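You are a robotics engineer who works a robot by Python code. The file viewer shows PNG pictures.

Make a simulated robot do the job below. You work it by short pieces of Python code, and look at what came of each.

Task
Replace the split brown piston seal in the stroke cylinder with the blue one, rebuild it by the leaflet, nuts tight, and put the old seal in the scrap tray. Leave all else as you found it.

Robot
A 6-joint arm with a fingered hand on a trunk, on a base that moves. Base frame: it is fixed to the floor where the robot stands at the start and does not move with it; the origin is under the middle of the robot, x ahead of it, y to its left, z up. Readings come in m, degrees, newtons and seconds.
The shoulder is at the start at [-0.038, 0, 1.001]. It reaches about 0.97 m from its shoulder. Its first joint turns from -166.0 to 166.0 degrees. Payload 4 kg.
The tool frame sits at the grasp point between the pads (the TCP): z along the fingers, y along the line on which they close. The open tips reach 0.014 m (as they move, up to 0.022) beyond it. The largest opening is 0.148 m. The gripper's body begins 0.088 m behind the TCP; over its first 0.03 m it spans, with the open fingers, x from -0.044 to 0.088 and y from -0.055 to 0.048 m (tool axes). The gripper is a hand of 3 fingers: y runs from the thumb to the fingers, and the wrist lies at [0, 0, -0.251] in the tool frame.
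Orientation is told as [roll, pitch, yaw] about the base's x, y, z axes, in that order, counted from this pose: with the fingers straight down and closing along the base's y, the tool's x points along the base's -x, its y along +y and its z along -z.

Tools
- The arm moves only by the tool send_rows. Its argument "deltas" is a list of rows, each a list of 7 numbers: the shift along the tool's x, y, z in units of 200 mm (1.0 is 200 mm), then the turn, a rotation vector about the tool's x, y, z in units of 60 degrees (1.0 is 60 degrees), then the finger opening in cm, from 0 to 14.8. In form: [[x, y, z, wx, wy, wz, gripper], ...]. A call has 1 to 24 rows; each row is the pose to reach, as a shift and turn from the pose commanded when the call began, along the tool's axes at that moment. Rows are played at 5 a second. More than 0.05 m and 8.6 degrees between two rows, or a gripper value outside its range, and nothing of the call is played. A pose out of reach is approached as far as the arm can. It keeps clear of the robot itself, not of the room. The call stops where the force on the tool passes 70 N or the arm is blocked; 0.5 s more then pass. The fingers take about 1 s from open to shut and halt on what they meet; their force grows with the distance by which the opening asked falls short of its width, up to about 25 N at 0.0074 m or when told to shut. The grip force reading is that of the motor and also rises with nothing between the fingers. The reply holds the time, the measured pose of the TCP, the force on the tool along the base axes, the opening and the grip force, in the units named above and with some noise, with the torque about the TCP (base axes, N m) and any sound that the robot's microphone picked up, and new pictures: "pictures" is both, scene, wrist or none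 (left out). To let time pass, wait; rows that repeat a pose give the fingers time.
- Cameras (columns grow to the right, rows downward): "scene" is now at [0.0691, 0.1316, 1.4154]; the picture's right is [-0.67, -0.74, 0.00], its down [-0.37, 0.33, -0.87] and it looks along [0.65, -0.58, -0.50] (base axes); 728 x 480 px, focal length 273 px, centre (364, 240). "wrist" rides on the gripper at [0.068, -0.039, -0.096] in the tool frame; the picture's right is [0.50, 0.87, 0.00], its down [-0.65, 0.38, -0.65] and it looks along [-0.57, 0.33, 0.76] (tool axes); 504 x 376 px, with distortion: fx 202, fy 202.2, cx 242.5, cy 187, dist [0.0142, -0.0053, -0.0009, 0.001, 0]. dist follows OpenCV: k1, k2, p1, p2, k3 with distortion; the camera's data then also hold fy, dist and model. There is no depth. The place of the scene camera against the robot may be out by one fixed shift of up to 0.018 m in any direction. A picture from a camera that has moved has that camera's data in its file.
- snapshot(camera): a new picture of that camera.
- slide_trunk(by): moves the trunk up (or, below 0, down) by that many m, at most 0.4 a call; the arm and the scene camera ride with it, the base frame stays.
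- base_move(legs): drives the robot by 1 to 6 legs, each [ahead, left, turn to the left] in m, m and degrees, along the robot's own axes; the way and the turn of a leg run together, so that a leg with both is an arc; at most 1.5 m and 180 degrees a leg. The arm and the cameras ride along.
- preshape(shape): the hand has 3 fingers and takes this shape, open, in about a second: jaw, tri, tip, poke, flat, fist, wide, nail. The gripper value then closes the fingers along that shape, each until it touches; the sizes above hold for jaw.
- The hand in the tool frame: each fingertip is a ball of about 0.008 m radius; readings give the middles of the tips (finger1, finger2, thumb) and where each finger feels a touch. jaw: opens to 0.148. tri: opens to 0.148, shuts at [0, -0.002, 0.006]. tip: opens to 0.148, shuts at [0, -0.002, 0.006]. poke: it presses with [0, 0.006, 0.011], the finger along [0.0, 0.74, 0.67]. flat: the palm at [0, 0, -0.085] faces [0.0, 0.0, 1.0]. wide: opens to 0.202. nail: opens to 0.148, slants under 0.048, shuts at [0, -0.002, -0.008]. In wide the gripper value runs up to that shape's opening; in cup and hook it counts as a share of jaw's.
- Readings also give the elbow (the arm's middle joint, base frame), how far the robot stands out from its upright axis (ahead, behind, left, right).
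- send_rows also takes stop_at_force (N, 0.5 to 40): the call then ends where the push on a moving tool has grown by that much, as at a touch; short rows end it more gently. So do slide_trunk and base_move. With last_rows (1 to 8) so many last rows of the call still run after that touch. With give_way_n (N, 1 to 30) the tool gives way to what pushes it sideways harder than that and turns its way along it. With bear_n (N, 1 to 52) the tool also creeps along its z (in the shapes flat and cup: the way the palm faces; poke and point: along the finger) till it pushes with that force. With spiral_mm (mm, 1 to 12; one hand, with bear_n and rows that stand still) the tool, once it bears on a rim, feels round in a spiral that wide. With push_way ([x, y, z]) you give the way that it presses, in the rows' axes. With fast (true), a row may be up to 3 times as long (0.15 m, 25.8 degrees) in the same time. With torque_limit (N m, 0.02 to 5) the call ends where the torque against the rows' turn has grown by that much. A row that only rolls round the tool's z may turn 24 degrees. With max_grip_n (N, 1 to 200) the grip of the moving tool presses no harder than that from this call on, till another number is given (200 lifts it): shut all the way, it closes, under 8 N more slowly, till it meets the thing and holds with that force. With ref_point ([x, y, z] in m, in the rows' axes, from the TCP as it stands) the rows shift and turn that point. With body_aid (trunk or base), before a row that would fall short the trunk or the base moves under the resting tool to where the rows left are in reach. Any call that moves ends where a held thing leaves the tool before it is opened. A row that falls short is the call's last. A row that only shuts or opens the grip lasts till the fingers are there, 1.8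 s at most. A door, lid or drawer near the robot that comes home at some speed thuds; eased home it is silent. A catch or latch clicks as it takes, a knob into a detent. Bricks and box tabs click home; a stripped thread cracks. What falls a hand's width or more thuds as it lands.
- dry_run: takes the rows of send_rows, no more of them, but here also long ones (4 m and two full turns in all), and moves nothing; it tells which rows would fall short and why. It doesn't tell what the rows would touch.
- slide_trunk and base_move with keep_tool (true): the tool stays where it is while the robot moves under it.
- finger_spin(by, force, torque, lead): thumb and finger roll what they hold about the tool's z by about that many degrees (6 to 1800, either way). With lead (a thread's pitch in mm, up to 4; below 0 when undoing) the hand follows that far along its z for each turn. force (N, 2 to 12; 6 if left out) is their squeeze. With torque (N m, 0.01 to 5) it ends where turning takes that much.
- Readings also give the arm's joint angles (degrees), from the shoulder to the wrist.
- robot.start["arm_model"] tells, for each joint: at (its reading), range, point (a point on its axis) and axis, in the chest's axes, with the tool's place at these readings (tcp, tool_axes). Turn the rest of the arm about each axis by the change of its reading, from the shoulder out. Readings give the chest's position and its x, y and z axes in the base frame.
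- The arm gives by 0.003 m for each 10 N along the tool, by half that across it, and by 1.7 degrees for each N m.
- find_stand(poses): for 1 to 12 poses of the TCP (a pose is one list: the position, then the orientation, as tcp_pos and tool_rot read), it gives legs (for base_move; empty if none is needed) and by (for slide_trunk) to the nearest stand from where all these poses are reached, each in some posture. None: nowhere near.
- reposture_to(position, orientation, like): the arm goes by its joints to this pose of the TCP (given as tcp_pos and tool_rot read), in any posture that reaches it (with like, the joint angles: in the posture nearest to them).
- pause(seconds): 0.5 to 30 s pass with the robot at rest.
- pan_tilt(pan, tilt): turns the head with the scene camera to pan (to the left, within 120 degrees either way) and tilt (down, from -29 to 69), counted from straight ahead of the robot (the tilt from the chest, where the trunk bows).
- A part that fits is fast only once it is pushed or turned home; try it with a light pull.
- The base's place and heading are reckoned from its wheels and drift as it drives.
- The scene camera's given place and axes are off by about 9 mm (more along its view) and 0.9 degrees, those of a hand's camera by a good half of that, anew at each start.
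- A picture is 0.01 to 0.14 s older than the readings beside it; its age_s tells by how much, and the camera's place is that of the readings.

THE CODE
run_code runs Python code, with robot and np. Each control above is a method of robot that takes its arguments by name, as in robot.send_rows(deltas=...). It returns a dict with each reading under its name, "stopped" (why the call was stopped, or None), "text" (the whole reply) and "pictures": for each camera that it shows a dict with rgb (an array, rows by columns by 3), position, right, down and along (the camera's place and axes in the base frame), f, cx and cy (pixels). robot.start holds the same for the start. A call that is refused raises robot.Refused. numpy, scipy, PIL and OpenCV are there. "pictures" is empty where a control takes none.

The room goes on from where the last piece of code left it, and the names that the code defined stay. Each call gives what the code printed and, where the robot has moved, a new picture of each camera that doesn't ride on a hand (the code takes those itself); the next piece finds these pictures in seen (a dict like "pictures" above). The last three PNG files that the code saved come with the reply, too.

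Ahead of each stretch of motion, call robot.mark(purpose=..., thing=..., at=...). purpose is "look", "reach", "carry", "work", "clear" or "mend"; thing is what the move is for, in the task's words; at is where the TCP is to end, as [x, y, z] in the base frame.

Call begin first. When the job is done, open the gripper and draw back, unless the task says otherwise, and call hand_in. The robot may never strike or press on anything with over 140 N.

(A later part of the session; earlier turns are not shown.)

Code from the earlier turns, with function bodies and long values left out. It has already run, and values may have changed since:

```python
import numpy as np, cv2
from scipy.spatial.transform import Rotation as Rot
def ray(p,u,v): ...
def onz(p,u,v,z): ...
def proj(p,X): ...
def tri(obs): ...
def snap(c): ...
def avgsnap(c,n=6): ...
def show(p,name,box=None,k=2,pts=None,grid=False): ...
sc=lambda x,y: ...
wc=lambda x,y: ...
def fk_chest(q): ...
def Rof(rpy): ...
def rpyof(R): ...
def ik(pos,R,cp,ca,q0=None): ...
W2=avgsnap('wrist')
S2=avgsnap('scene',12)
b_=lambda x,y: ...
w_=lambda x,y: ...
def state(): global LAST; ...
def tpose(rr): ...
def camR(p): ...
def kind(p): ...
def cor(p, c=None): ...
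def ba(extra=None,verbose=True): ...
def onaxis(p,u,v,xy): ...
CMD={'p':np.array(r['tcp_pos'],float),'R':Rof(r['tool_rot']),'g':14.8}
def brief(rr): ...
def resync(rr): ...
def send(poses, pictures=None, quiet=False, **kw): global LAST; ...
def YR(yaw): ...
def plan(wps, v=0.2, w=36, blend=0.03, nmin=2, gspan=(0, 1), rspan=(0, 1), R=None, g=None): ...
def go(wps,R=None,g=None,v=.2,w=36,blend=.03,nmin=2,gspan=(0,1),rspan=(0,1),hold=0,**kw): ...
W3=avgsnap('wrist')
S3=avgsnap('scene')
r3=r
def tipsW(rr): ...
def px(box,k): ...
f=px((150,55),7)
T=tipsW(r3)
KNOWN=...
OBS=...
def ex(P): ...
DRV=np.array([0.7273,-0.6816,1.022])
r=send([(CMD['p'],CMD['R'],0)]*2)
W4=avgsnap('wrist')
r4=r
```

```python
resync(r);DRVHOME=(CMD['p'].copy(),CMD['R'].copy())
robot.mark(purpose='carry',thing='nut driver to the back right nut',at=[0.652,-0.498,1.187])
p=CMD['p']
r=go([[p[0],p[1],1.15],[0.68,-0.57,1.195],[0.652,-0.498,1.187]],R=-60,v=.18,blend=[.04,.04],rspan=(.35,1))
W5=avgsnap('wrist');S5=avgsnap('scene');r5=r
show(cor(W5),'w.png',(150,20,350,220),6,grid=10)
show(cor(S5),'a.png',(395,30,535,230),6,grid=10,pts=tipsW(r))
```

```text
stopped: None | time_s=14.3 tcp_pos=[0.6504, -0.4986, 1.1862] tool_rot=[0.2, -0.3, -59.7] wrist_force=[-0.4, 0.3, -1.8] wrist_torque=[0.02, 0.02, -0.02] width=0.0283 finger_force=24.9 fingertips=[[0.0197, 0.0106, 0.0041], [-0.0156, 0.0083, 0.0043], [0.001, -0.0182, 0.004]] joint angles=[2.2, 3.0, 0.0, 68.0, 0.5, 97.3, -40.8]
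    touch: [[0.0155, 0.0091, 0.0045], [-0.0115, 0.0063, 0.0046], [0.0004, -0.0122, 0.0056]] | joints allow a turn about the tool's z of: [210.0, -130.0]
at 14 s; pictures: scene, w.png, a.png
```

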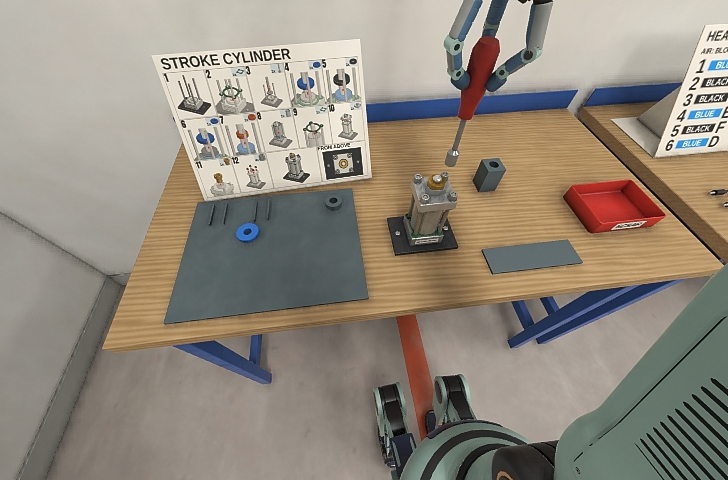

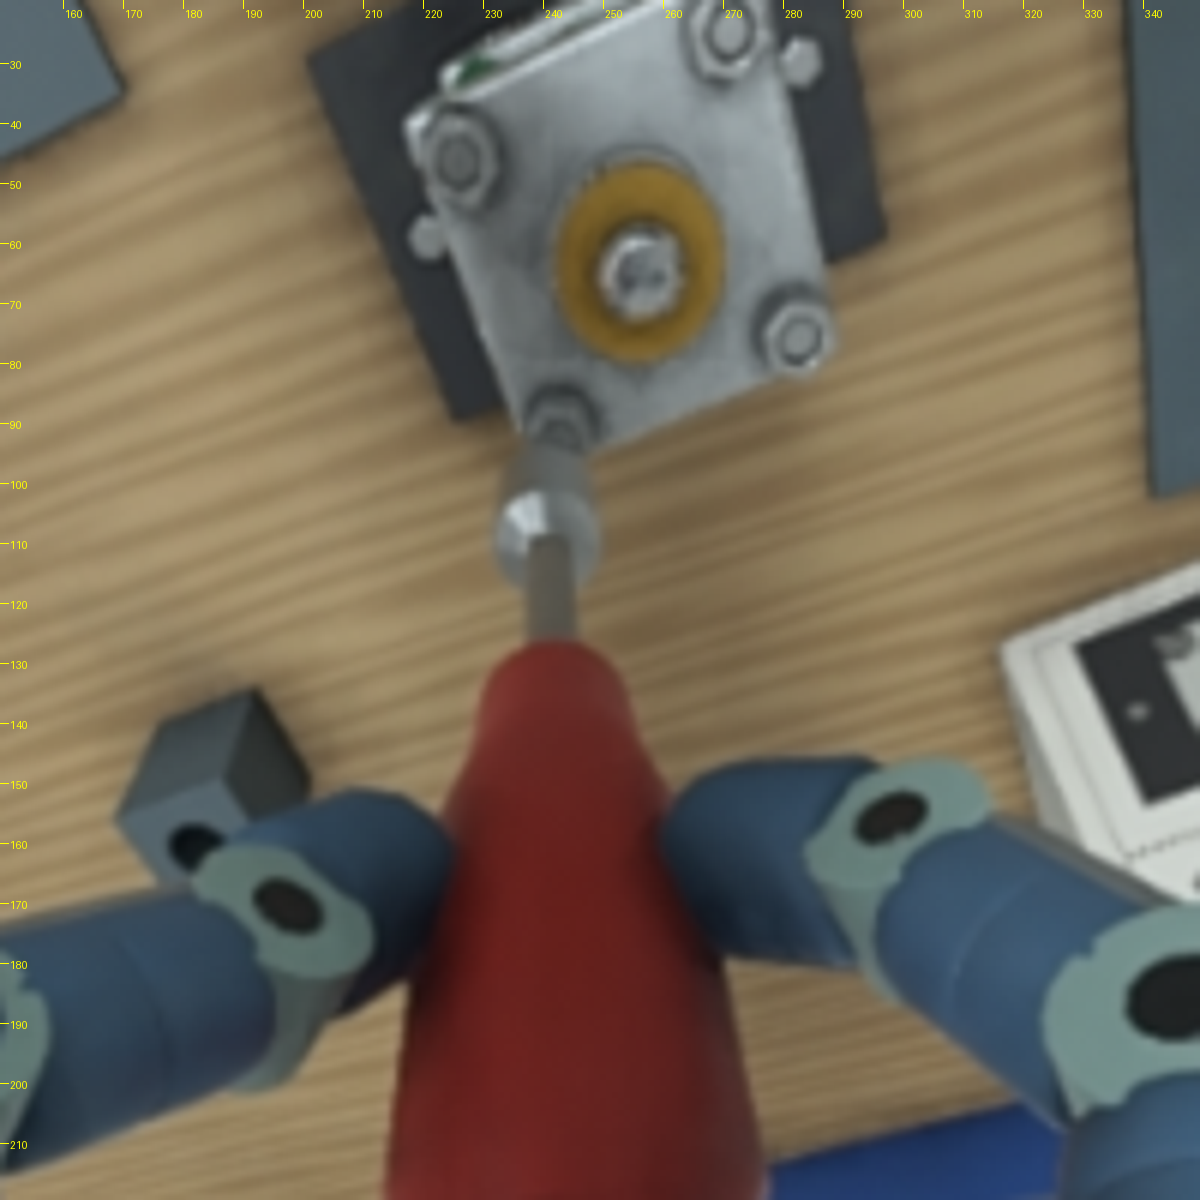

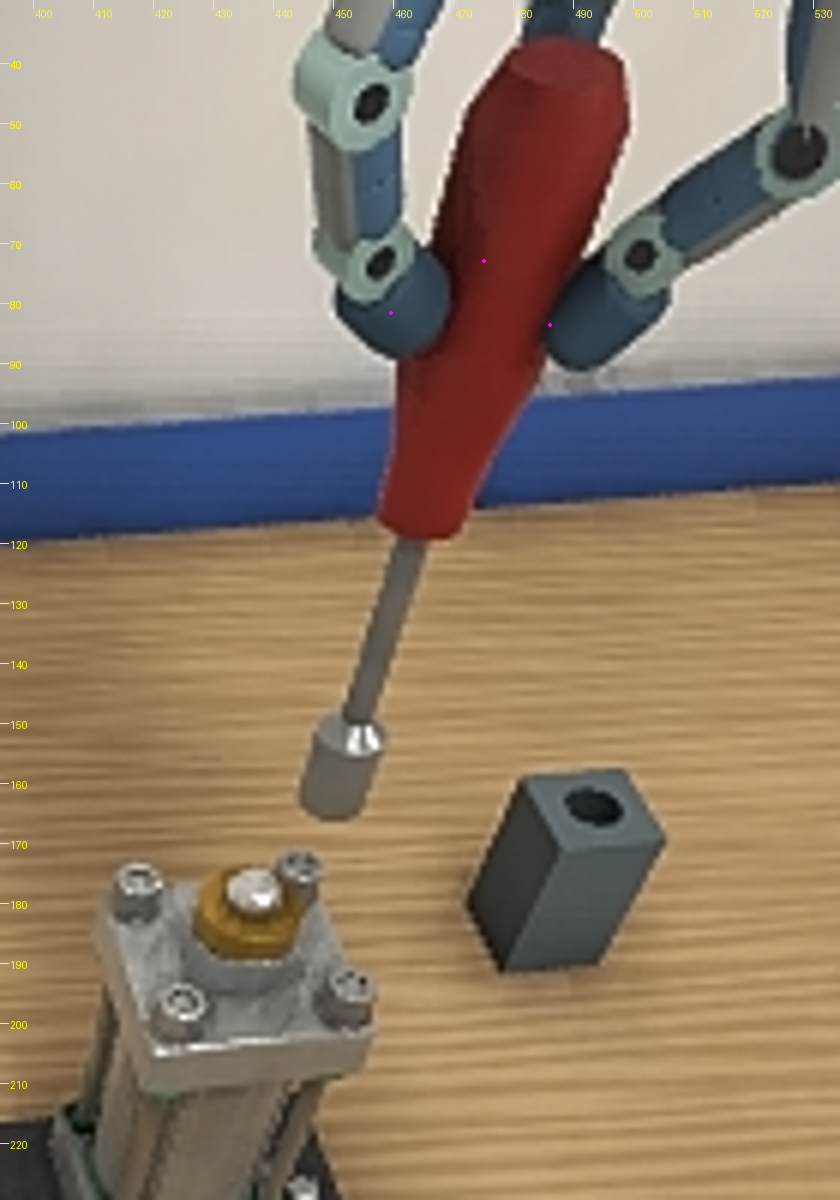

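```python
W5=avgsnap('wrist',12);S5=avgsnap('scene',12)
show(W5,'w.png',(200,10,305,125),11,grid=5)
show(S5,'a.png',(385,140,470,260),11,grid=5)
```

```text
at 14 s; pictures: w.png, a.png
```

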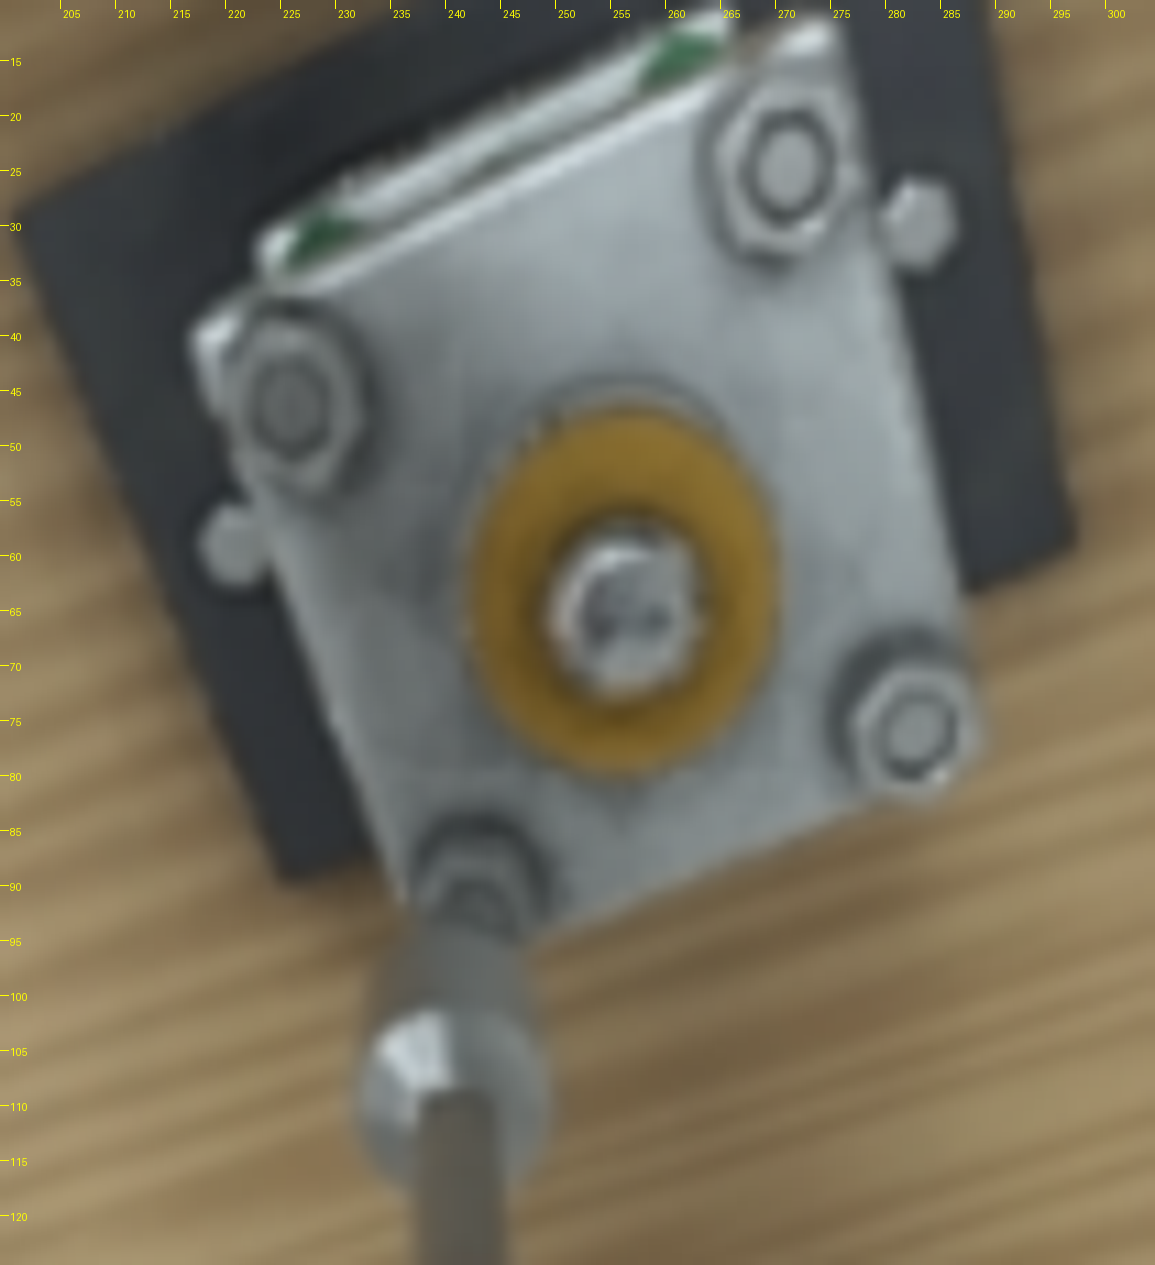

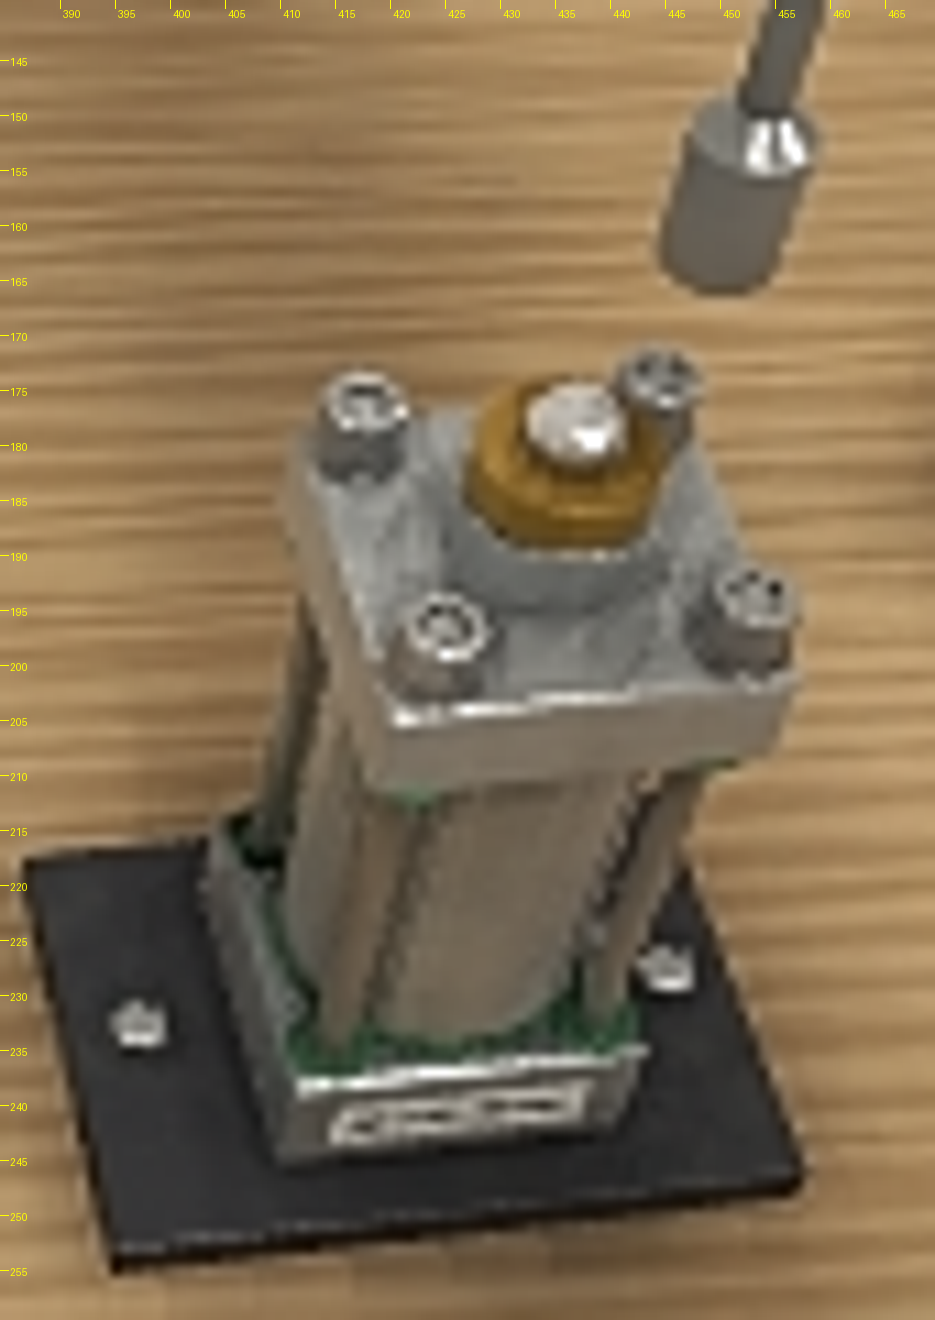

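```python
fw=px((200,10),11);fs=px((385,140),11)
OBS=[o for o in OBS if not(o[1]=='nutBR' and o[0] is S2)]
for n,a,b in [('nutFR',(291,409),(757,596)),('nutFL',(787,166),(447,627)),('nutBL',(917,735),(365,403)),('nutBR',(474,917),(660,374)),('rodtop',(624,614),(577,417)),('boltL',(919,226),(139,1020)),('bolt',(237,546),(667,965)),('sockTop',(455,1108),(756,139)),('plateBL',(1078,547),(22,857))]:
    OBS+=[(W5,n,*fw(*a),.5),(S5,n,*fs(*b),.4)]
OBS+=[(W5,'plateFR',*fw(12,222),.8),(W5,'plateBR',*fw(278,885),.7),(W2,'plateBR',*w_(612,306),.8),(W5,'smBL',170,34.7,.7),(W5,'matBR',341,102.3,.7),(W5,'blockFLb',*px((150,20),6)(257,686),.7),(W5,'blockFRt',*px((150,20),6)(116,820),.7)]
f=px((140,40),5)
OBS+=[(W4,'blockFRb',*f(396,223),.7),(W4,'blockFLb',*f(579,180),.7),(W4,'blockFRt',*f(362,325),.7),(W4,'blockFLt',*f(595,274),.8),(W4,'blockBLt',*f(629,493),.7),(W4,'blockhole',*f(502,412),.7)]
def ex(P):
    N=[P['nut'+k] for k in('FL','FR','BR','BL')];c=np.mean(N,0);d=[np.linalg.norm(N[i]-N[i-1]) for i in range(4)]
    return [(P[a][2]-P['matFR'][2])/.0007 for a in('smBL','smFL','smFR','smBR','matBR')]+[(P['blockFLb'][2]-P[a][2])/.0005 for a in('blockFRb',)]+[(P['blockFLb'][2]+.002-P['matFR'][2])/.001]+[(n[2]-c[2])/.0002 for n in N]+[(x-np.mean(d))/.0002 for x in d]+[(np.linalg.norm(N[0]-N[2])-np.linalg.norm(N[1]-N[3]))/.0002]
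P=ba(ex)
N=[P['nut'+k] for k in('FL','FR','BR','BL')];print([np.linalg.norm(N[i]-N[i-1]) for i in range(4)],np.mean(N,0))
t,R=tpose(r5);print('socket top in tool',R.T@(P['sockTop']-t))
print('socket bottom',onaxis(cor(S5),*fs(716,262),P['sockTop']))
```

```text
wrist [-0.4557 -3.2116 -0.0301] [-0.5015  0.2385  0.3283] sd [0.5961 0.6383 0.8738] [0.1591 0.1153 0.1889]
scene [8.5645 6.8546 6.0983] [-0.4084 -0.0407 -0.1597] sd [2.0894 2.7725 2.9188] [0.2454 0.2328 0.1974]
rms 0.6426457358398786
baseFRt [ 0.5929 -0.4964  0.8964]
blockBLt [ 0.7533 -0.6647  0.9299]
blockFLb [ 0.7114 -0.6584  0.8629]
blockFLt [ 0.7111 -0.6588  0.9297]
blockFRb [ 0.7051 -0.7002  0.8629]
blockFRt [ 0.7046 -0.7001  0.9306]
blockhole [ 0.7282 -0.6825  0.9313]
bolt [ 0.6235 -0.5221  0.8748]
boltL [ 0.6402 -0.4145  0.8752]
drvtop [ 0.7269 -0.6816  1.0595]
matBR [ 0.8079 -0.3556  0.8651]
matFR [ 0.5148 -0.3104  0.865 ]
nutBL [ 0.6604 -0.4468  1.0121]
nutBR [ 0.6527 -0.4977  1.0121]
nutFL [ 0.6094 -0.4391  1.0121]
nutFR [ 0.6018 -0.49    1.0121]
plateBL [ 0.691  -0.4073  0.8695]
plateBR [ 0.6688 -0.5447  0.8674]
plateFR [ 0.5742 -0.5295  0.8665]
rodtop [ 0.631  -0.4683  1.0293]
smBL [ 0.5542 -0.5769  0.8652]
smBR [ 0.5244 -0.7725  0.8652]
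smFL [ 0.4966 -0.5684  0.8647]
smFR [ 0.4677 -0.7619  0.865 ]
sockTop [ 0.6548 -0.5022  1.0579]
[np.float64(0.051515581291302986), np.float64(0.05147512129611086), np.float64(0.051495418273454704), np.float64(0.05150267731577729)] [ 0.6311 -0.4684  1.0121]
socket top in tool [-0.0047  0.0015  0.1283]
socket bottom [ 0.6544 -0.5027  1.0336]
at 14 s; pictures: none, as the robot has not moved
```

```python
show(W5,'w.png',(200,90,290,260),7,grid=10)
show(S5,'a.png',(435,25,515,175),8,grid=10)
```

```text
at 14 s; pictures: w.png, a.png
```

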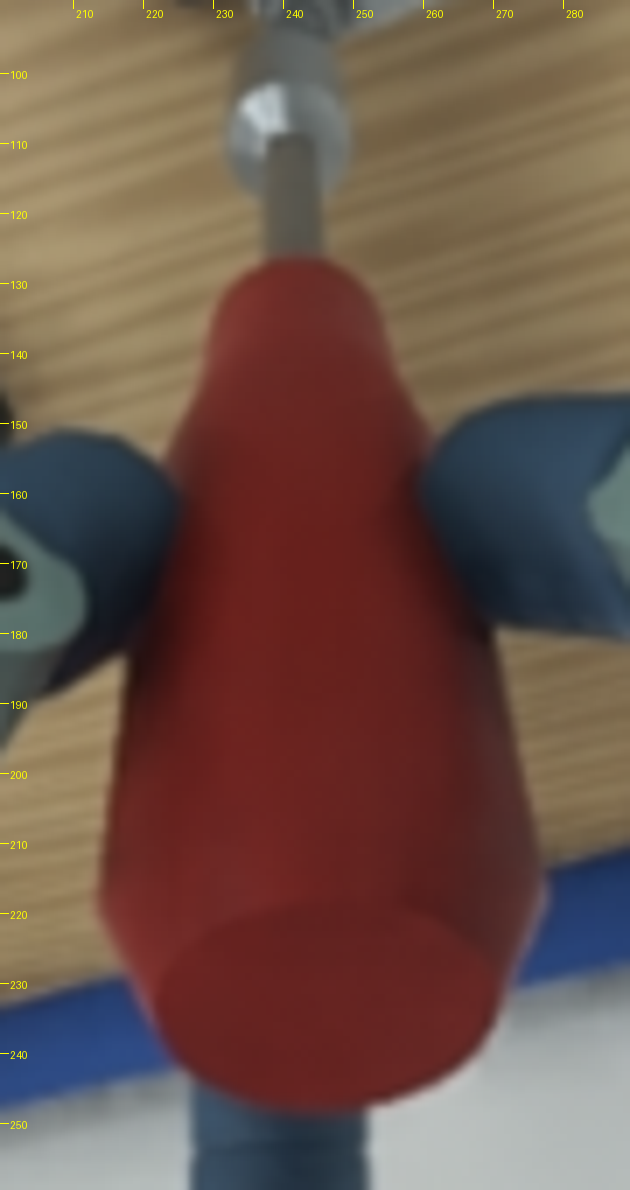

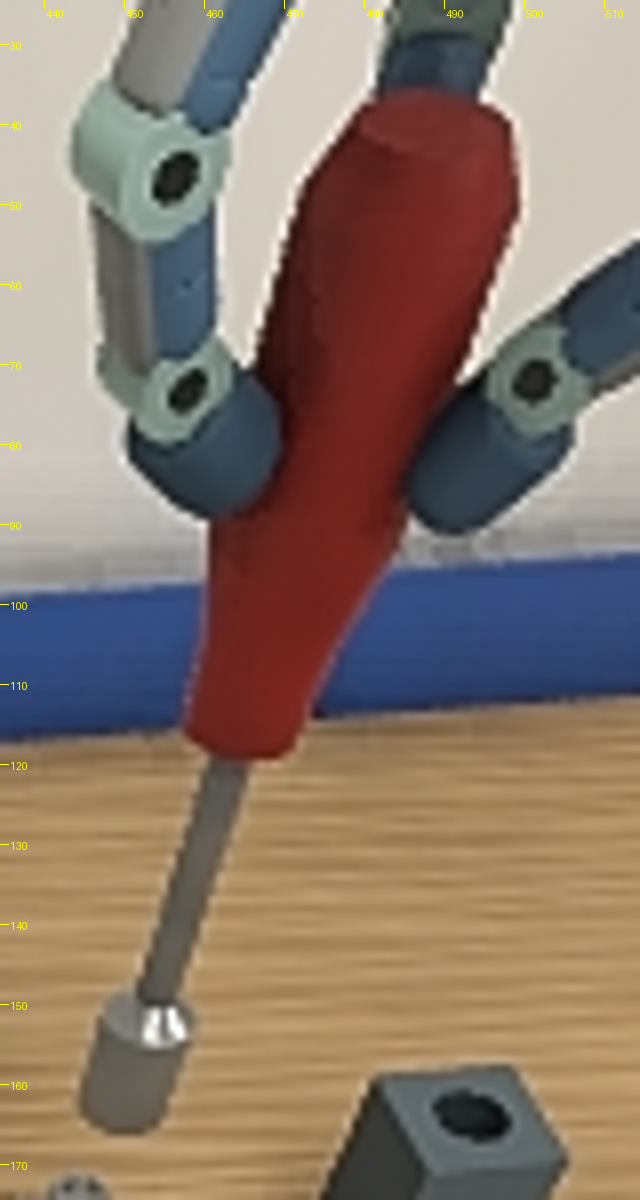

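```python
t,R=tpose(r5)
X,e=tri([(cor(W5),246.3,234.3),(cor(S5),488.3,39.4)]);print(R.T@(X-t),e)
X=onz(cor(W5),246.3,234.3,t[2]+.0393);print('top by z',R.T@(X-t))
X,e=tri([(cor(W5),241.8,138.5),(cor(S5),464.8,114.3)]);print('handle bottom',R.T@(X-t),e)
t4,R4=tpose(r4);print('hole in tool at grasp',R4.T@(P['blockhole']-t4),'top',R4.T@(P['drvtop']-t4))
def circ(c,rad,n=24,R=np.eye(3)): return [np.array(c)+R@np.array([rad*np.cos(a),rad*np.sin(a),0]) for a in np.linspace(0,2*np.pi,n,endpoint=False)]
sk=P['sockTop']
pts=circ(sk,.009)+circ(sk-[0,0,.0243],.009)+circ(t+R@np.array([.002,.002,-.0393]),.011)+sum([circ(P['nut'+k],.0058,12) for k in('FL','FR','BR','BL')],[])
show(cor(W5),'w.png',(200,10,300,260),5,grid=10,pts=pts)
show(cor(S5),'a.png',(405,25,515,210),7,grid=10,pts=pts)
```

```text
[ 0.001   0.0008 -0.0399] [0.0001, 0.0001]
top by z [ 0.0002  0.0014 -0.0393]
handle bottom [-0.0016  0.0008  0.0574] [0.0, 0.0]
hole in tool at grasp [-0.0011 -0.0012  0.0889] top [ 0.0006 -0.002  -0.0393]
at 14 s; pictures: w.png, a.png
```

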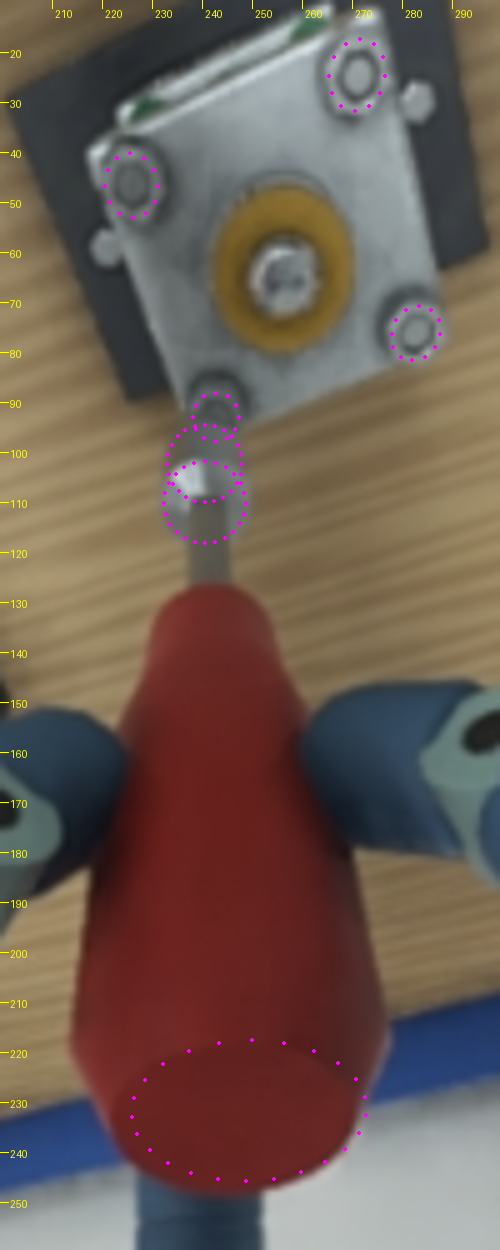

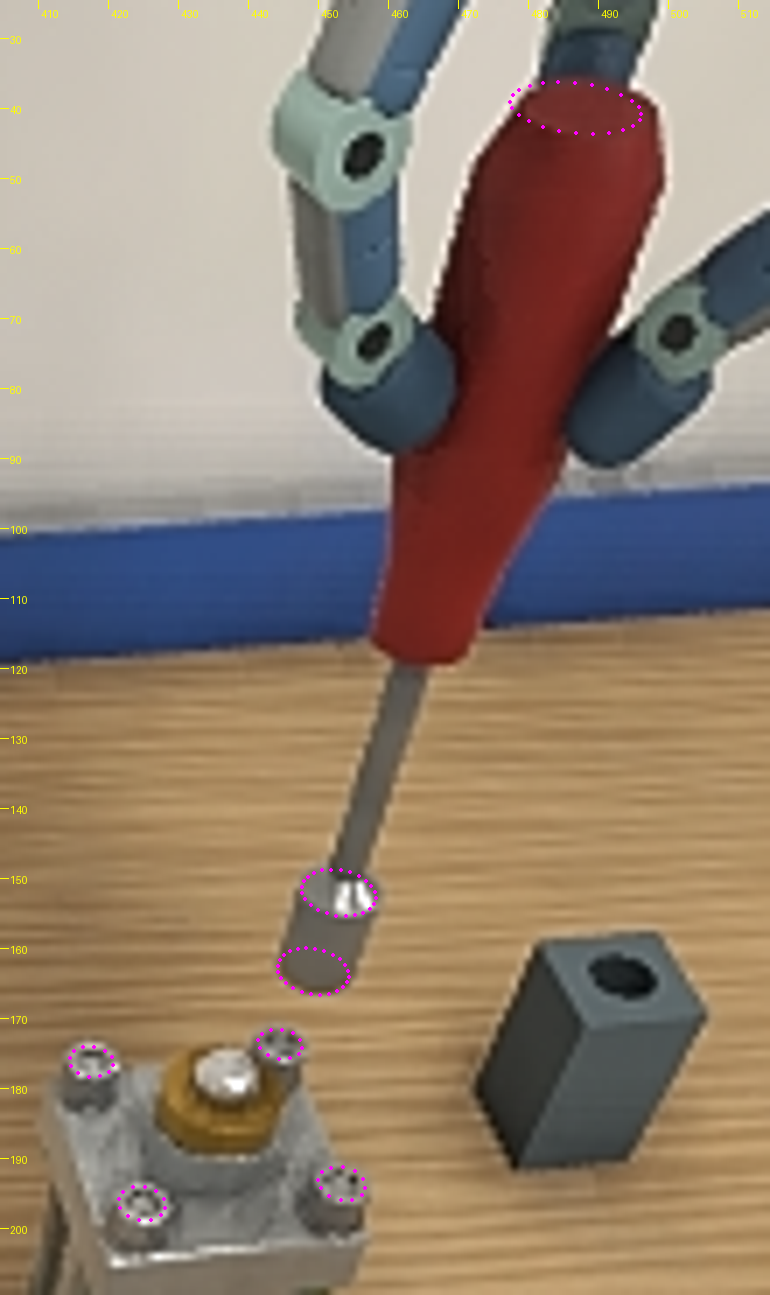

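```python
def align(a,b):
    a=a/np.linalg.norm(a);b=b/np.linalg.norm(b);v=np.cross(a,b);s=np.linalg.norm(v)
    return np.eye(3) if s<1e-9 else Rot.from_rotvec(v/s*np.arctan2(s,a@b)).as_matrix()
SK=np.array([-0.0050,0.0011,0.1522]);AX=np.array([-0.006,0.0003,0.192])
def drv(S,yaw,g=0):
    R=YR(yaw)@align(AX,np.array([0,0,1.]));return (np.array(S)-R@SK,R,g)
def sock(rr): t,R=tpose(rr);return t+R@SK
NUT={k:P['nut'+k].copy() for k in('FL','FR','BR','BL')}
resync(r5)
n=NUT['BR'];p,R,_=drv(n+[0,0,.004],-70)
robot.mark(purpose='work',thing='loosen the back right nut with the driver',at=drv(n-[0,0,.008],-70)[0].tolist())
r=go([p],R=R,v=.06,nmin=4);print(sock(r)-n)
W6=avgsnap('wrist');S6=avgsnap('scene');r6=r
pts=circ(sock(r),.009)+sum([circ(NUT[k],.0058,12) for k in NUT],[])
show(cor(W6),'w.png',(200,20,310,130),9,grid=10,pts=pts)
show(cor(S6),'a.png',(405,140,475,210),12,grid=10,pts=pts)
```

```text
stopped: None | time_s=15.6 tcp_pos=[0.6508, -0.4977, 1.1716] tool_rot=[0.0, 2.3, -70.1] wrist_force=[-0.8, 0.9, -1.0] wrist_torque=[0.0, -0.01, -0.01] width=0.0283 finger_force=25.0 fingertips=[[0.0197, 0.0106, 0.0041], [-0.0162, 0.0082, 0.0037], [-0.0004, -0.0173, 0.0046]] joint angles=[3.2, 3.7, 0.0, 69.9, 2.6, 96.4, -31.1]
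    touch: [[0.0155, 0.0091, 0.0044], [-0.0119, 0.0061, 0.0044], [0.0004, -0.0127, 0.0043]] | joints allow a turn about the tool's z of: [200.0, -140.0]
[-0.0012  0.0014  0.0072]
at 16 s; pictures: scene, w.png, a.png
```

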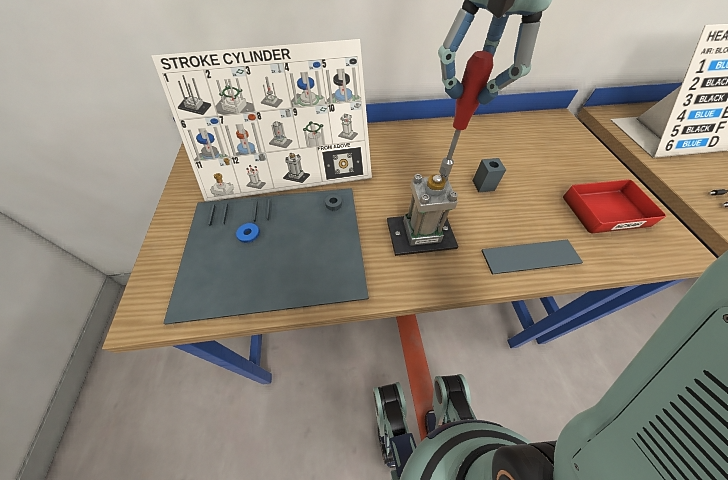

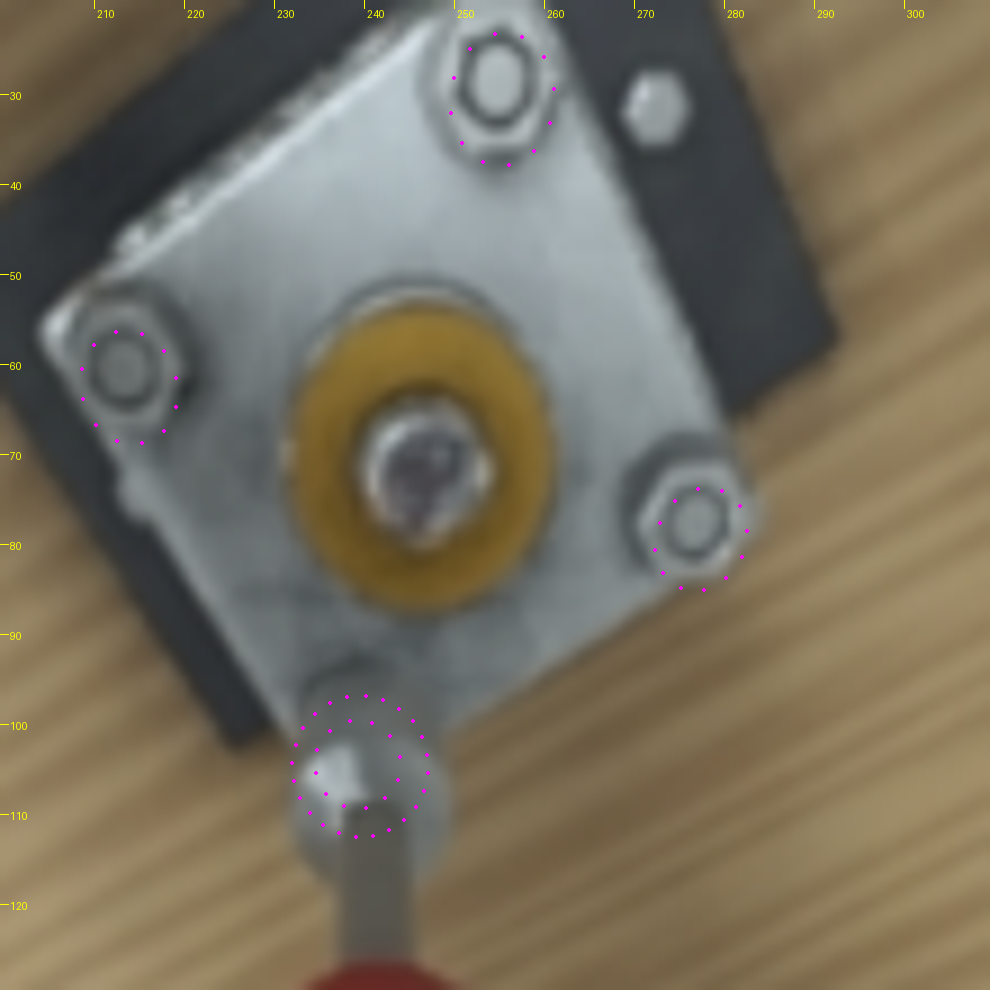

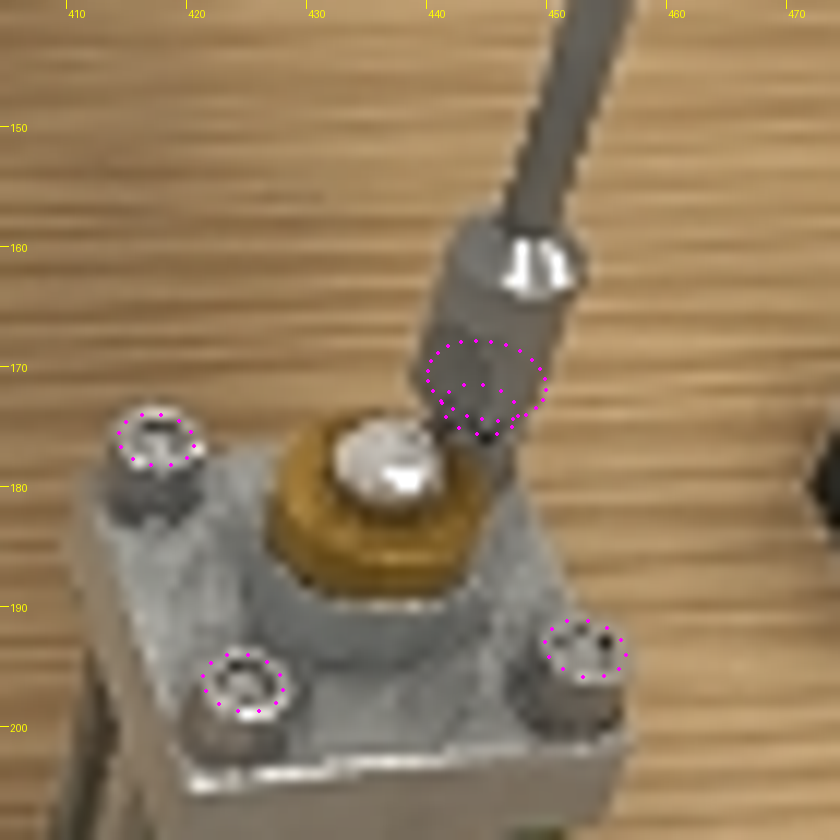

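```python
for i in range(4):
    q=robot.snapshot(camera='wrist');p=q['pictures']['wrist']
    print(q['text'] if i==0 else '',p['position'],p['along'],p['age_s'])
for rr,W in ((r3,W3),(r4,W4),(r5,W5),(r6,W6)):
    t,R=tpose(rr);print(R.T@(W['position']-t),R.T@W['along'],R.T@W['right'])
print(CMD['p'],rpyof(CMD['R']))
```

```text
taken [ 0.593  -0.4501  1.2701] [ 0.4881 -0.392  -0.7798] 0.021
 [ 0.593  -0.4501  1.2701] [ 0.4881 -0.392  -0.7798] 0.021
 [ 0.593  -0.4501  1.2701] [ 0.4881 -0.392  -0.7798] 0.021
 [ 0.593  -0.4501  1.2701] [ 0.4881 -0.392  -0.7798] 0.021
[ 0.0693 -0.0378 -0.0968] [-0.5651  0.3273  0.7573] [ 0.5     0.8661 -0.0012]
[ 0.0667 -0.0386 -0.0965] [-0.5662  0.3274  0.7564] [ 0.4997  0.8663 -0.001 ]
[ 0.0665 -0.0389 -0.0985] [-0.5649  0.3287  0.7568] [ 0.4998  0.8661 -0.0031]
[ 0.0683 -0.0381 -0.0958] [-0.5656  0.3255  0.7577] [0.4995 0.8663 0.0007]
[ 0.6518 -0.4978  1.1684] [ -0.0895   1.7899 -70.0014]
at 16 s; pictures: none, as the robot has not moved
```

```python
q=robot.pause(seconds=0.5);brief(q);print(q['chest position'],q['chest axes'],q['robot x, y, heading'])
W=snap('wrist');t,R=tpose(q);print(W['position'],W['along'],R.T@(W['position']-t),R.T@W['along'],R.T@W['right'])
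print(W6['position'],W6['along'])
def fkW(rr):
    T=fk_chest(rr['joint angles']);C=np.array(rr['chest axes']).T
    return C@T[:3,3]+rr['chest position'],rpyof(C@T[:3,:3])
for rr in(r3,r4,r5,r6,q): print(*fkW(rr),rr['tcp_pos'],rr['tool_rot'])
```

```text
stopped: None | time_s=16.1 tcp_pos=[0.6514, -0.4979, 1.1701] tool_rot=[0.0, 2.3, -70.1] wrist_force=[0.6, 0.2, -0.8] wrist_torque=[-0.01, 0.01, -0.03] width=0.0283 finger_force=24.7 fingertips=[[0.0197, 0.0106, 0.0041], [-0.0162, 0.0082, 0.0037], [-0.0004, -0.0173, 0.0046]] joint angles=[3.3, 3.7, 0.0, 70.0, 2.6, 96.3, -31.3]
    mean force: [-0.04, 0.51, -0.94] | touch: [[0.0158, 0.0088, 0.0041], [-0.0119, 0.0058, 0.0043], [0.0008, -0.0134, 0.0055]]
[0.1595, -0.4111, 1.0067] [[0.9702, -0.1423, -0.1961], [0.1451, 0.9894, 0.0], [0.194, -0.0284, 0.9806]] [0.2246, -0.4209, -8.2]
[ 0.5944 -0.4505  1.2698] [ 0.489  -0.3929 -0.7788] [ 0.0679 -0.0375 -0.0971] [-0.5667  0.3261  0.7567] [0.4999 0.8661 0.0013]
[ 0.593  -0.4501  1.2701] [ 0.4881 -0.392  -0.7798]
[ 0.7183 -0.6821  1.1042] [ -0.2263   0.0889 -50.2243] [0.7187, -0.6839, 1.104] [-0.2, 0.0, -50.3]
[ 0.7284 -0.6803  1.0207] [ -0.1774   0.0631 -50.1659] [0.7287, -0.6808, 1.0202] [-0.2, 0.1, -50.2]
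[ 0.6499 -0.4972  1.1875] [  0.3543  -0.2242 -59.6407] [0.6504, -0.4986, 1.1862] [0.2, -0.3, -59.7]
[ 0.6506 -0.4957  1.1708] [ -0.0784   2.333  -70.1348] [0.6508, -0.4977, 1.1716] [0.0, 2.3, -70.1]
[ 0.6506 -0.4965  1.1702] [ -0.0794   2.3164 -70.0375] [0.6514, -0.4979, 1.1701] [0.0, 2.3, -70.1]
at 16 s; pictures: scene
```

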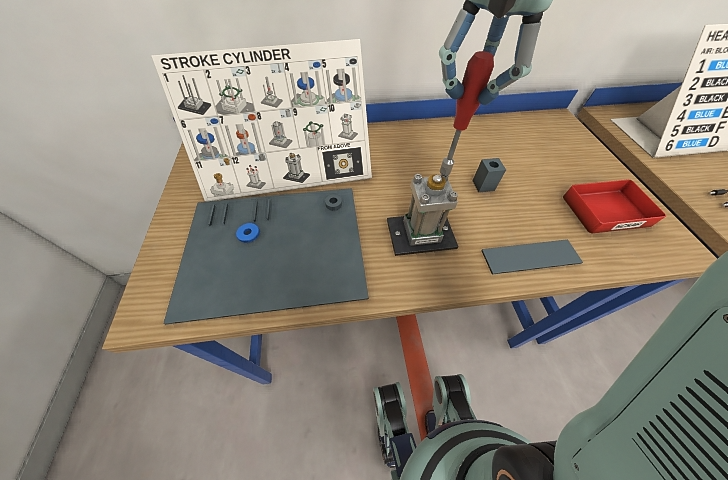

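```python
def gray(p): return cv2.cvtColor(p['rgb'],cv2.COLOR_RGB2GRAY).astype(np.float32)
def shift(pa,pb,box):
    a=gray(pa)[box[1]:box[3],box[0]:box[2]];b=gray(pb)[box[1]:box[3],box[0]:box[2]]
    M=np.eye(2,3,dtype=np.float32)
    try: cc,M=cv2.findTransformECC(a,b,M,cv2.MOTION_TRANSLATION,(3,100,1e-6),None,3)
    except cv2.error: return None
    return M[:,2],round(cc,3)
W7=avgsnap('wrist');S7=avgsnap('scene')
print('cyl in wrist',shift(W6,W7,(200,20,290,90)),'socket',shift(W5,W7,(232,102,252,125)))
print('socket in scene',shift(S6,S7,(440,130,462,168)),'cyl',shift(S5,S7,(385,190,460,255)),shift(S2,S7,(385,190,460,255)))
print(S2['position'],S3['position'],S5['position'],S6['position'],S7['position'])
pts=circ(sock(q),.009)+sum([circ(NUT[k],.0058,12) for k in NUT],[])
show(cor(W7),'w.png',(200,20,310,130),9,grid=10,pts=pts)
show(cor(S7),'a.png',(405,140,475,210),12,grid=10,pts=pts)
```

```text
cyl in wrist (array([ 0.6591, -0.5446], dtype=float32), 0.996) socket (array([-0.4191,  0.5831], dtype=float32), 0.836)
socket in scene (array([0.4077, 0.2021], dtype=float32), 0.841) cyl (array([ 0.001 , -0.0111], dtype=float32), 0.999) (array([-0.1313,  0.1941], dtype=float32), 0.976)
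[ 0.3245 -0.2362  1.3691] [ 0.3249 -0.2367  1.3691] [ 0.325  -0.2367  1.3691] [ 0.3249 -0.2367  1.3691] [ 0.3249 -0.2367  1.3691]
at 16 s; pictures: w.png, a.png
```

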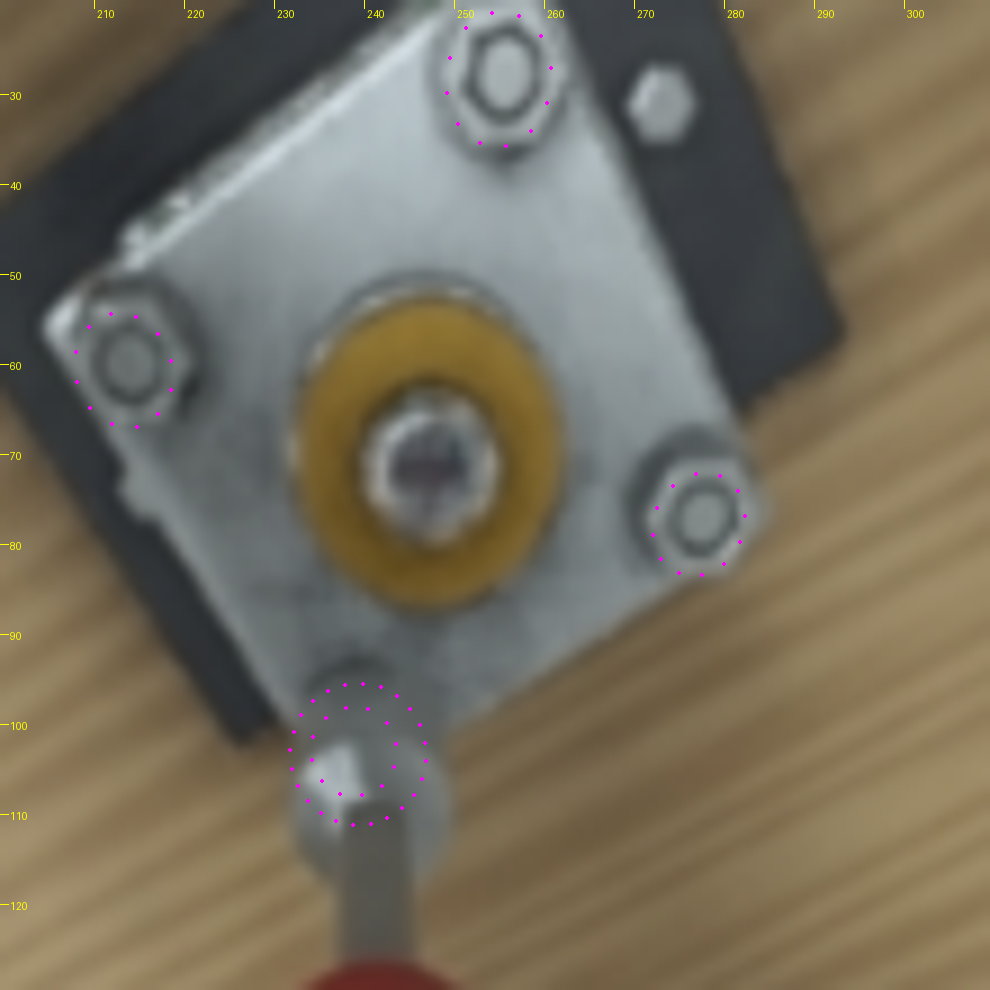

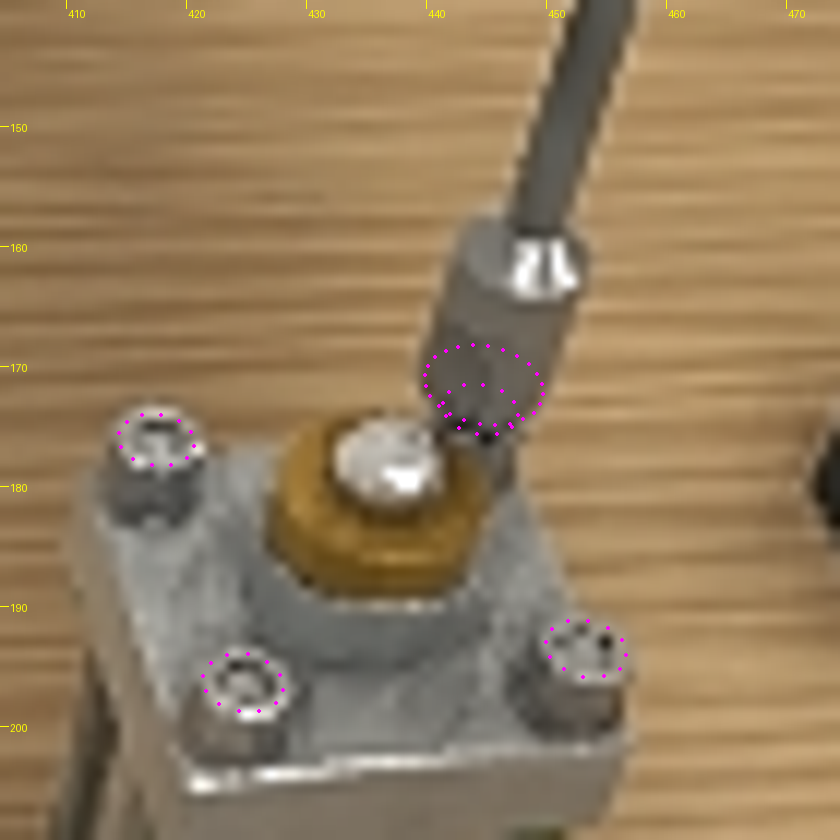

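```python
resync(q);print(sock(q)-n)
p=CMD['p']+np.array([0.0003,-0.0005,0])
r=send([(p-[0,0,d],CMD['R'],0) for d in(.003,.006,.009,.012,.015)],stop_at_force=4);print(sock(r)-n)
S=avgsnap('scene',4);show(cor(S),'a.png',(405,140,475,210),12,grid=10,pts=circ(sock(r),.009))
```

```text
[-0.0006  0.0012  0.0057]
stopped: stopped in row 4: the force on the tool changed by as much as was asked; the commanded pose now lies on the row's line, as far along as the tool got | time_s=17.5 tcp_pos=[0.6526, -0.4992, 1.1653] tool_rot=[0.0, 2.3, -70.1] wrist_force=[0.0, 0.1, -1.0] wrist_torque=[-0.02, -0.04, 0.02] width=0.0279 finger_force=25.1 fingertips=[[0.0169, 0.0091, 0.0028], [-0.0136, 0.006, 0.0025], [0.0002, -0.0152, 0.0035]] joint angles=[3.3, 3.8, 0.0, 70.7, 2.5, 95.5, -31.3]
    touch: [[0.0167, 0.0085, 0.0078], [-0.0122, 0.0048, 0.0084], [-0.0003, -0.0129, 0.0032]] | joints allow a turn about the tool's z of: [200.0, -140.0] | stopped in row 4: the force on the tool changed by as much as was asked; the commanded pose now lies on the row's line, as far along as the tool got
[ 0.0006 -0.0001  0.0009]
at 17 s; pictures: scene, a.png
```

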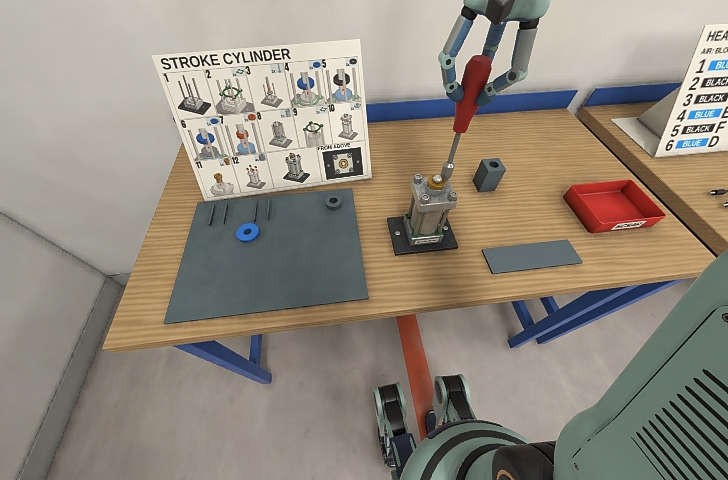

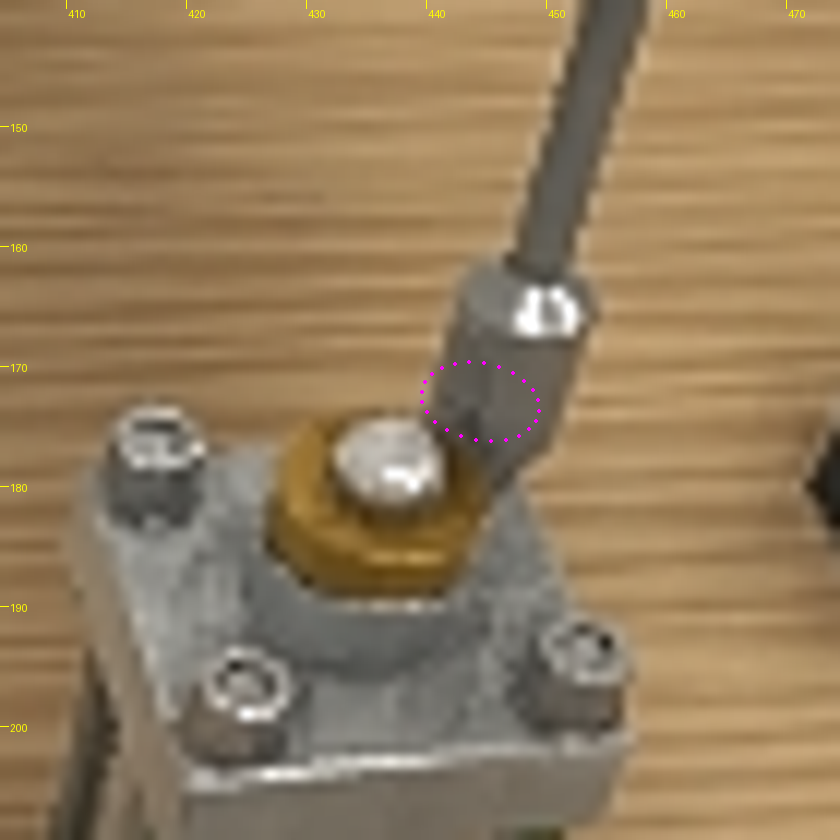

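```python
W8=avgsnap('wrist');S8=avgsnap('scene');r8=r
print('socket in wrist',shift(W7,W8,(232,102,252,125)))
pts=circ(sock(r),.009)+sum([circ(NUT[k],.0058,12) for k in NUT],[])
show(cor(W8),'w.png',(190,20,300,260),5,grid=10,pts=pts)
show(cor(W7),'a.png',(190,20,300,260),5,grid=10)
```

```text
socket in wrist None
at 17 s; pictures: w.png, a.png
```

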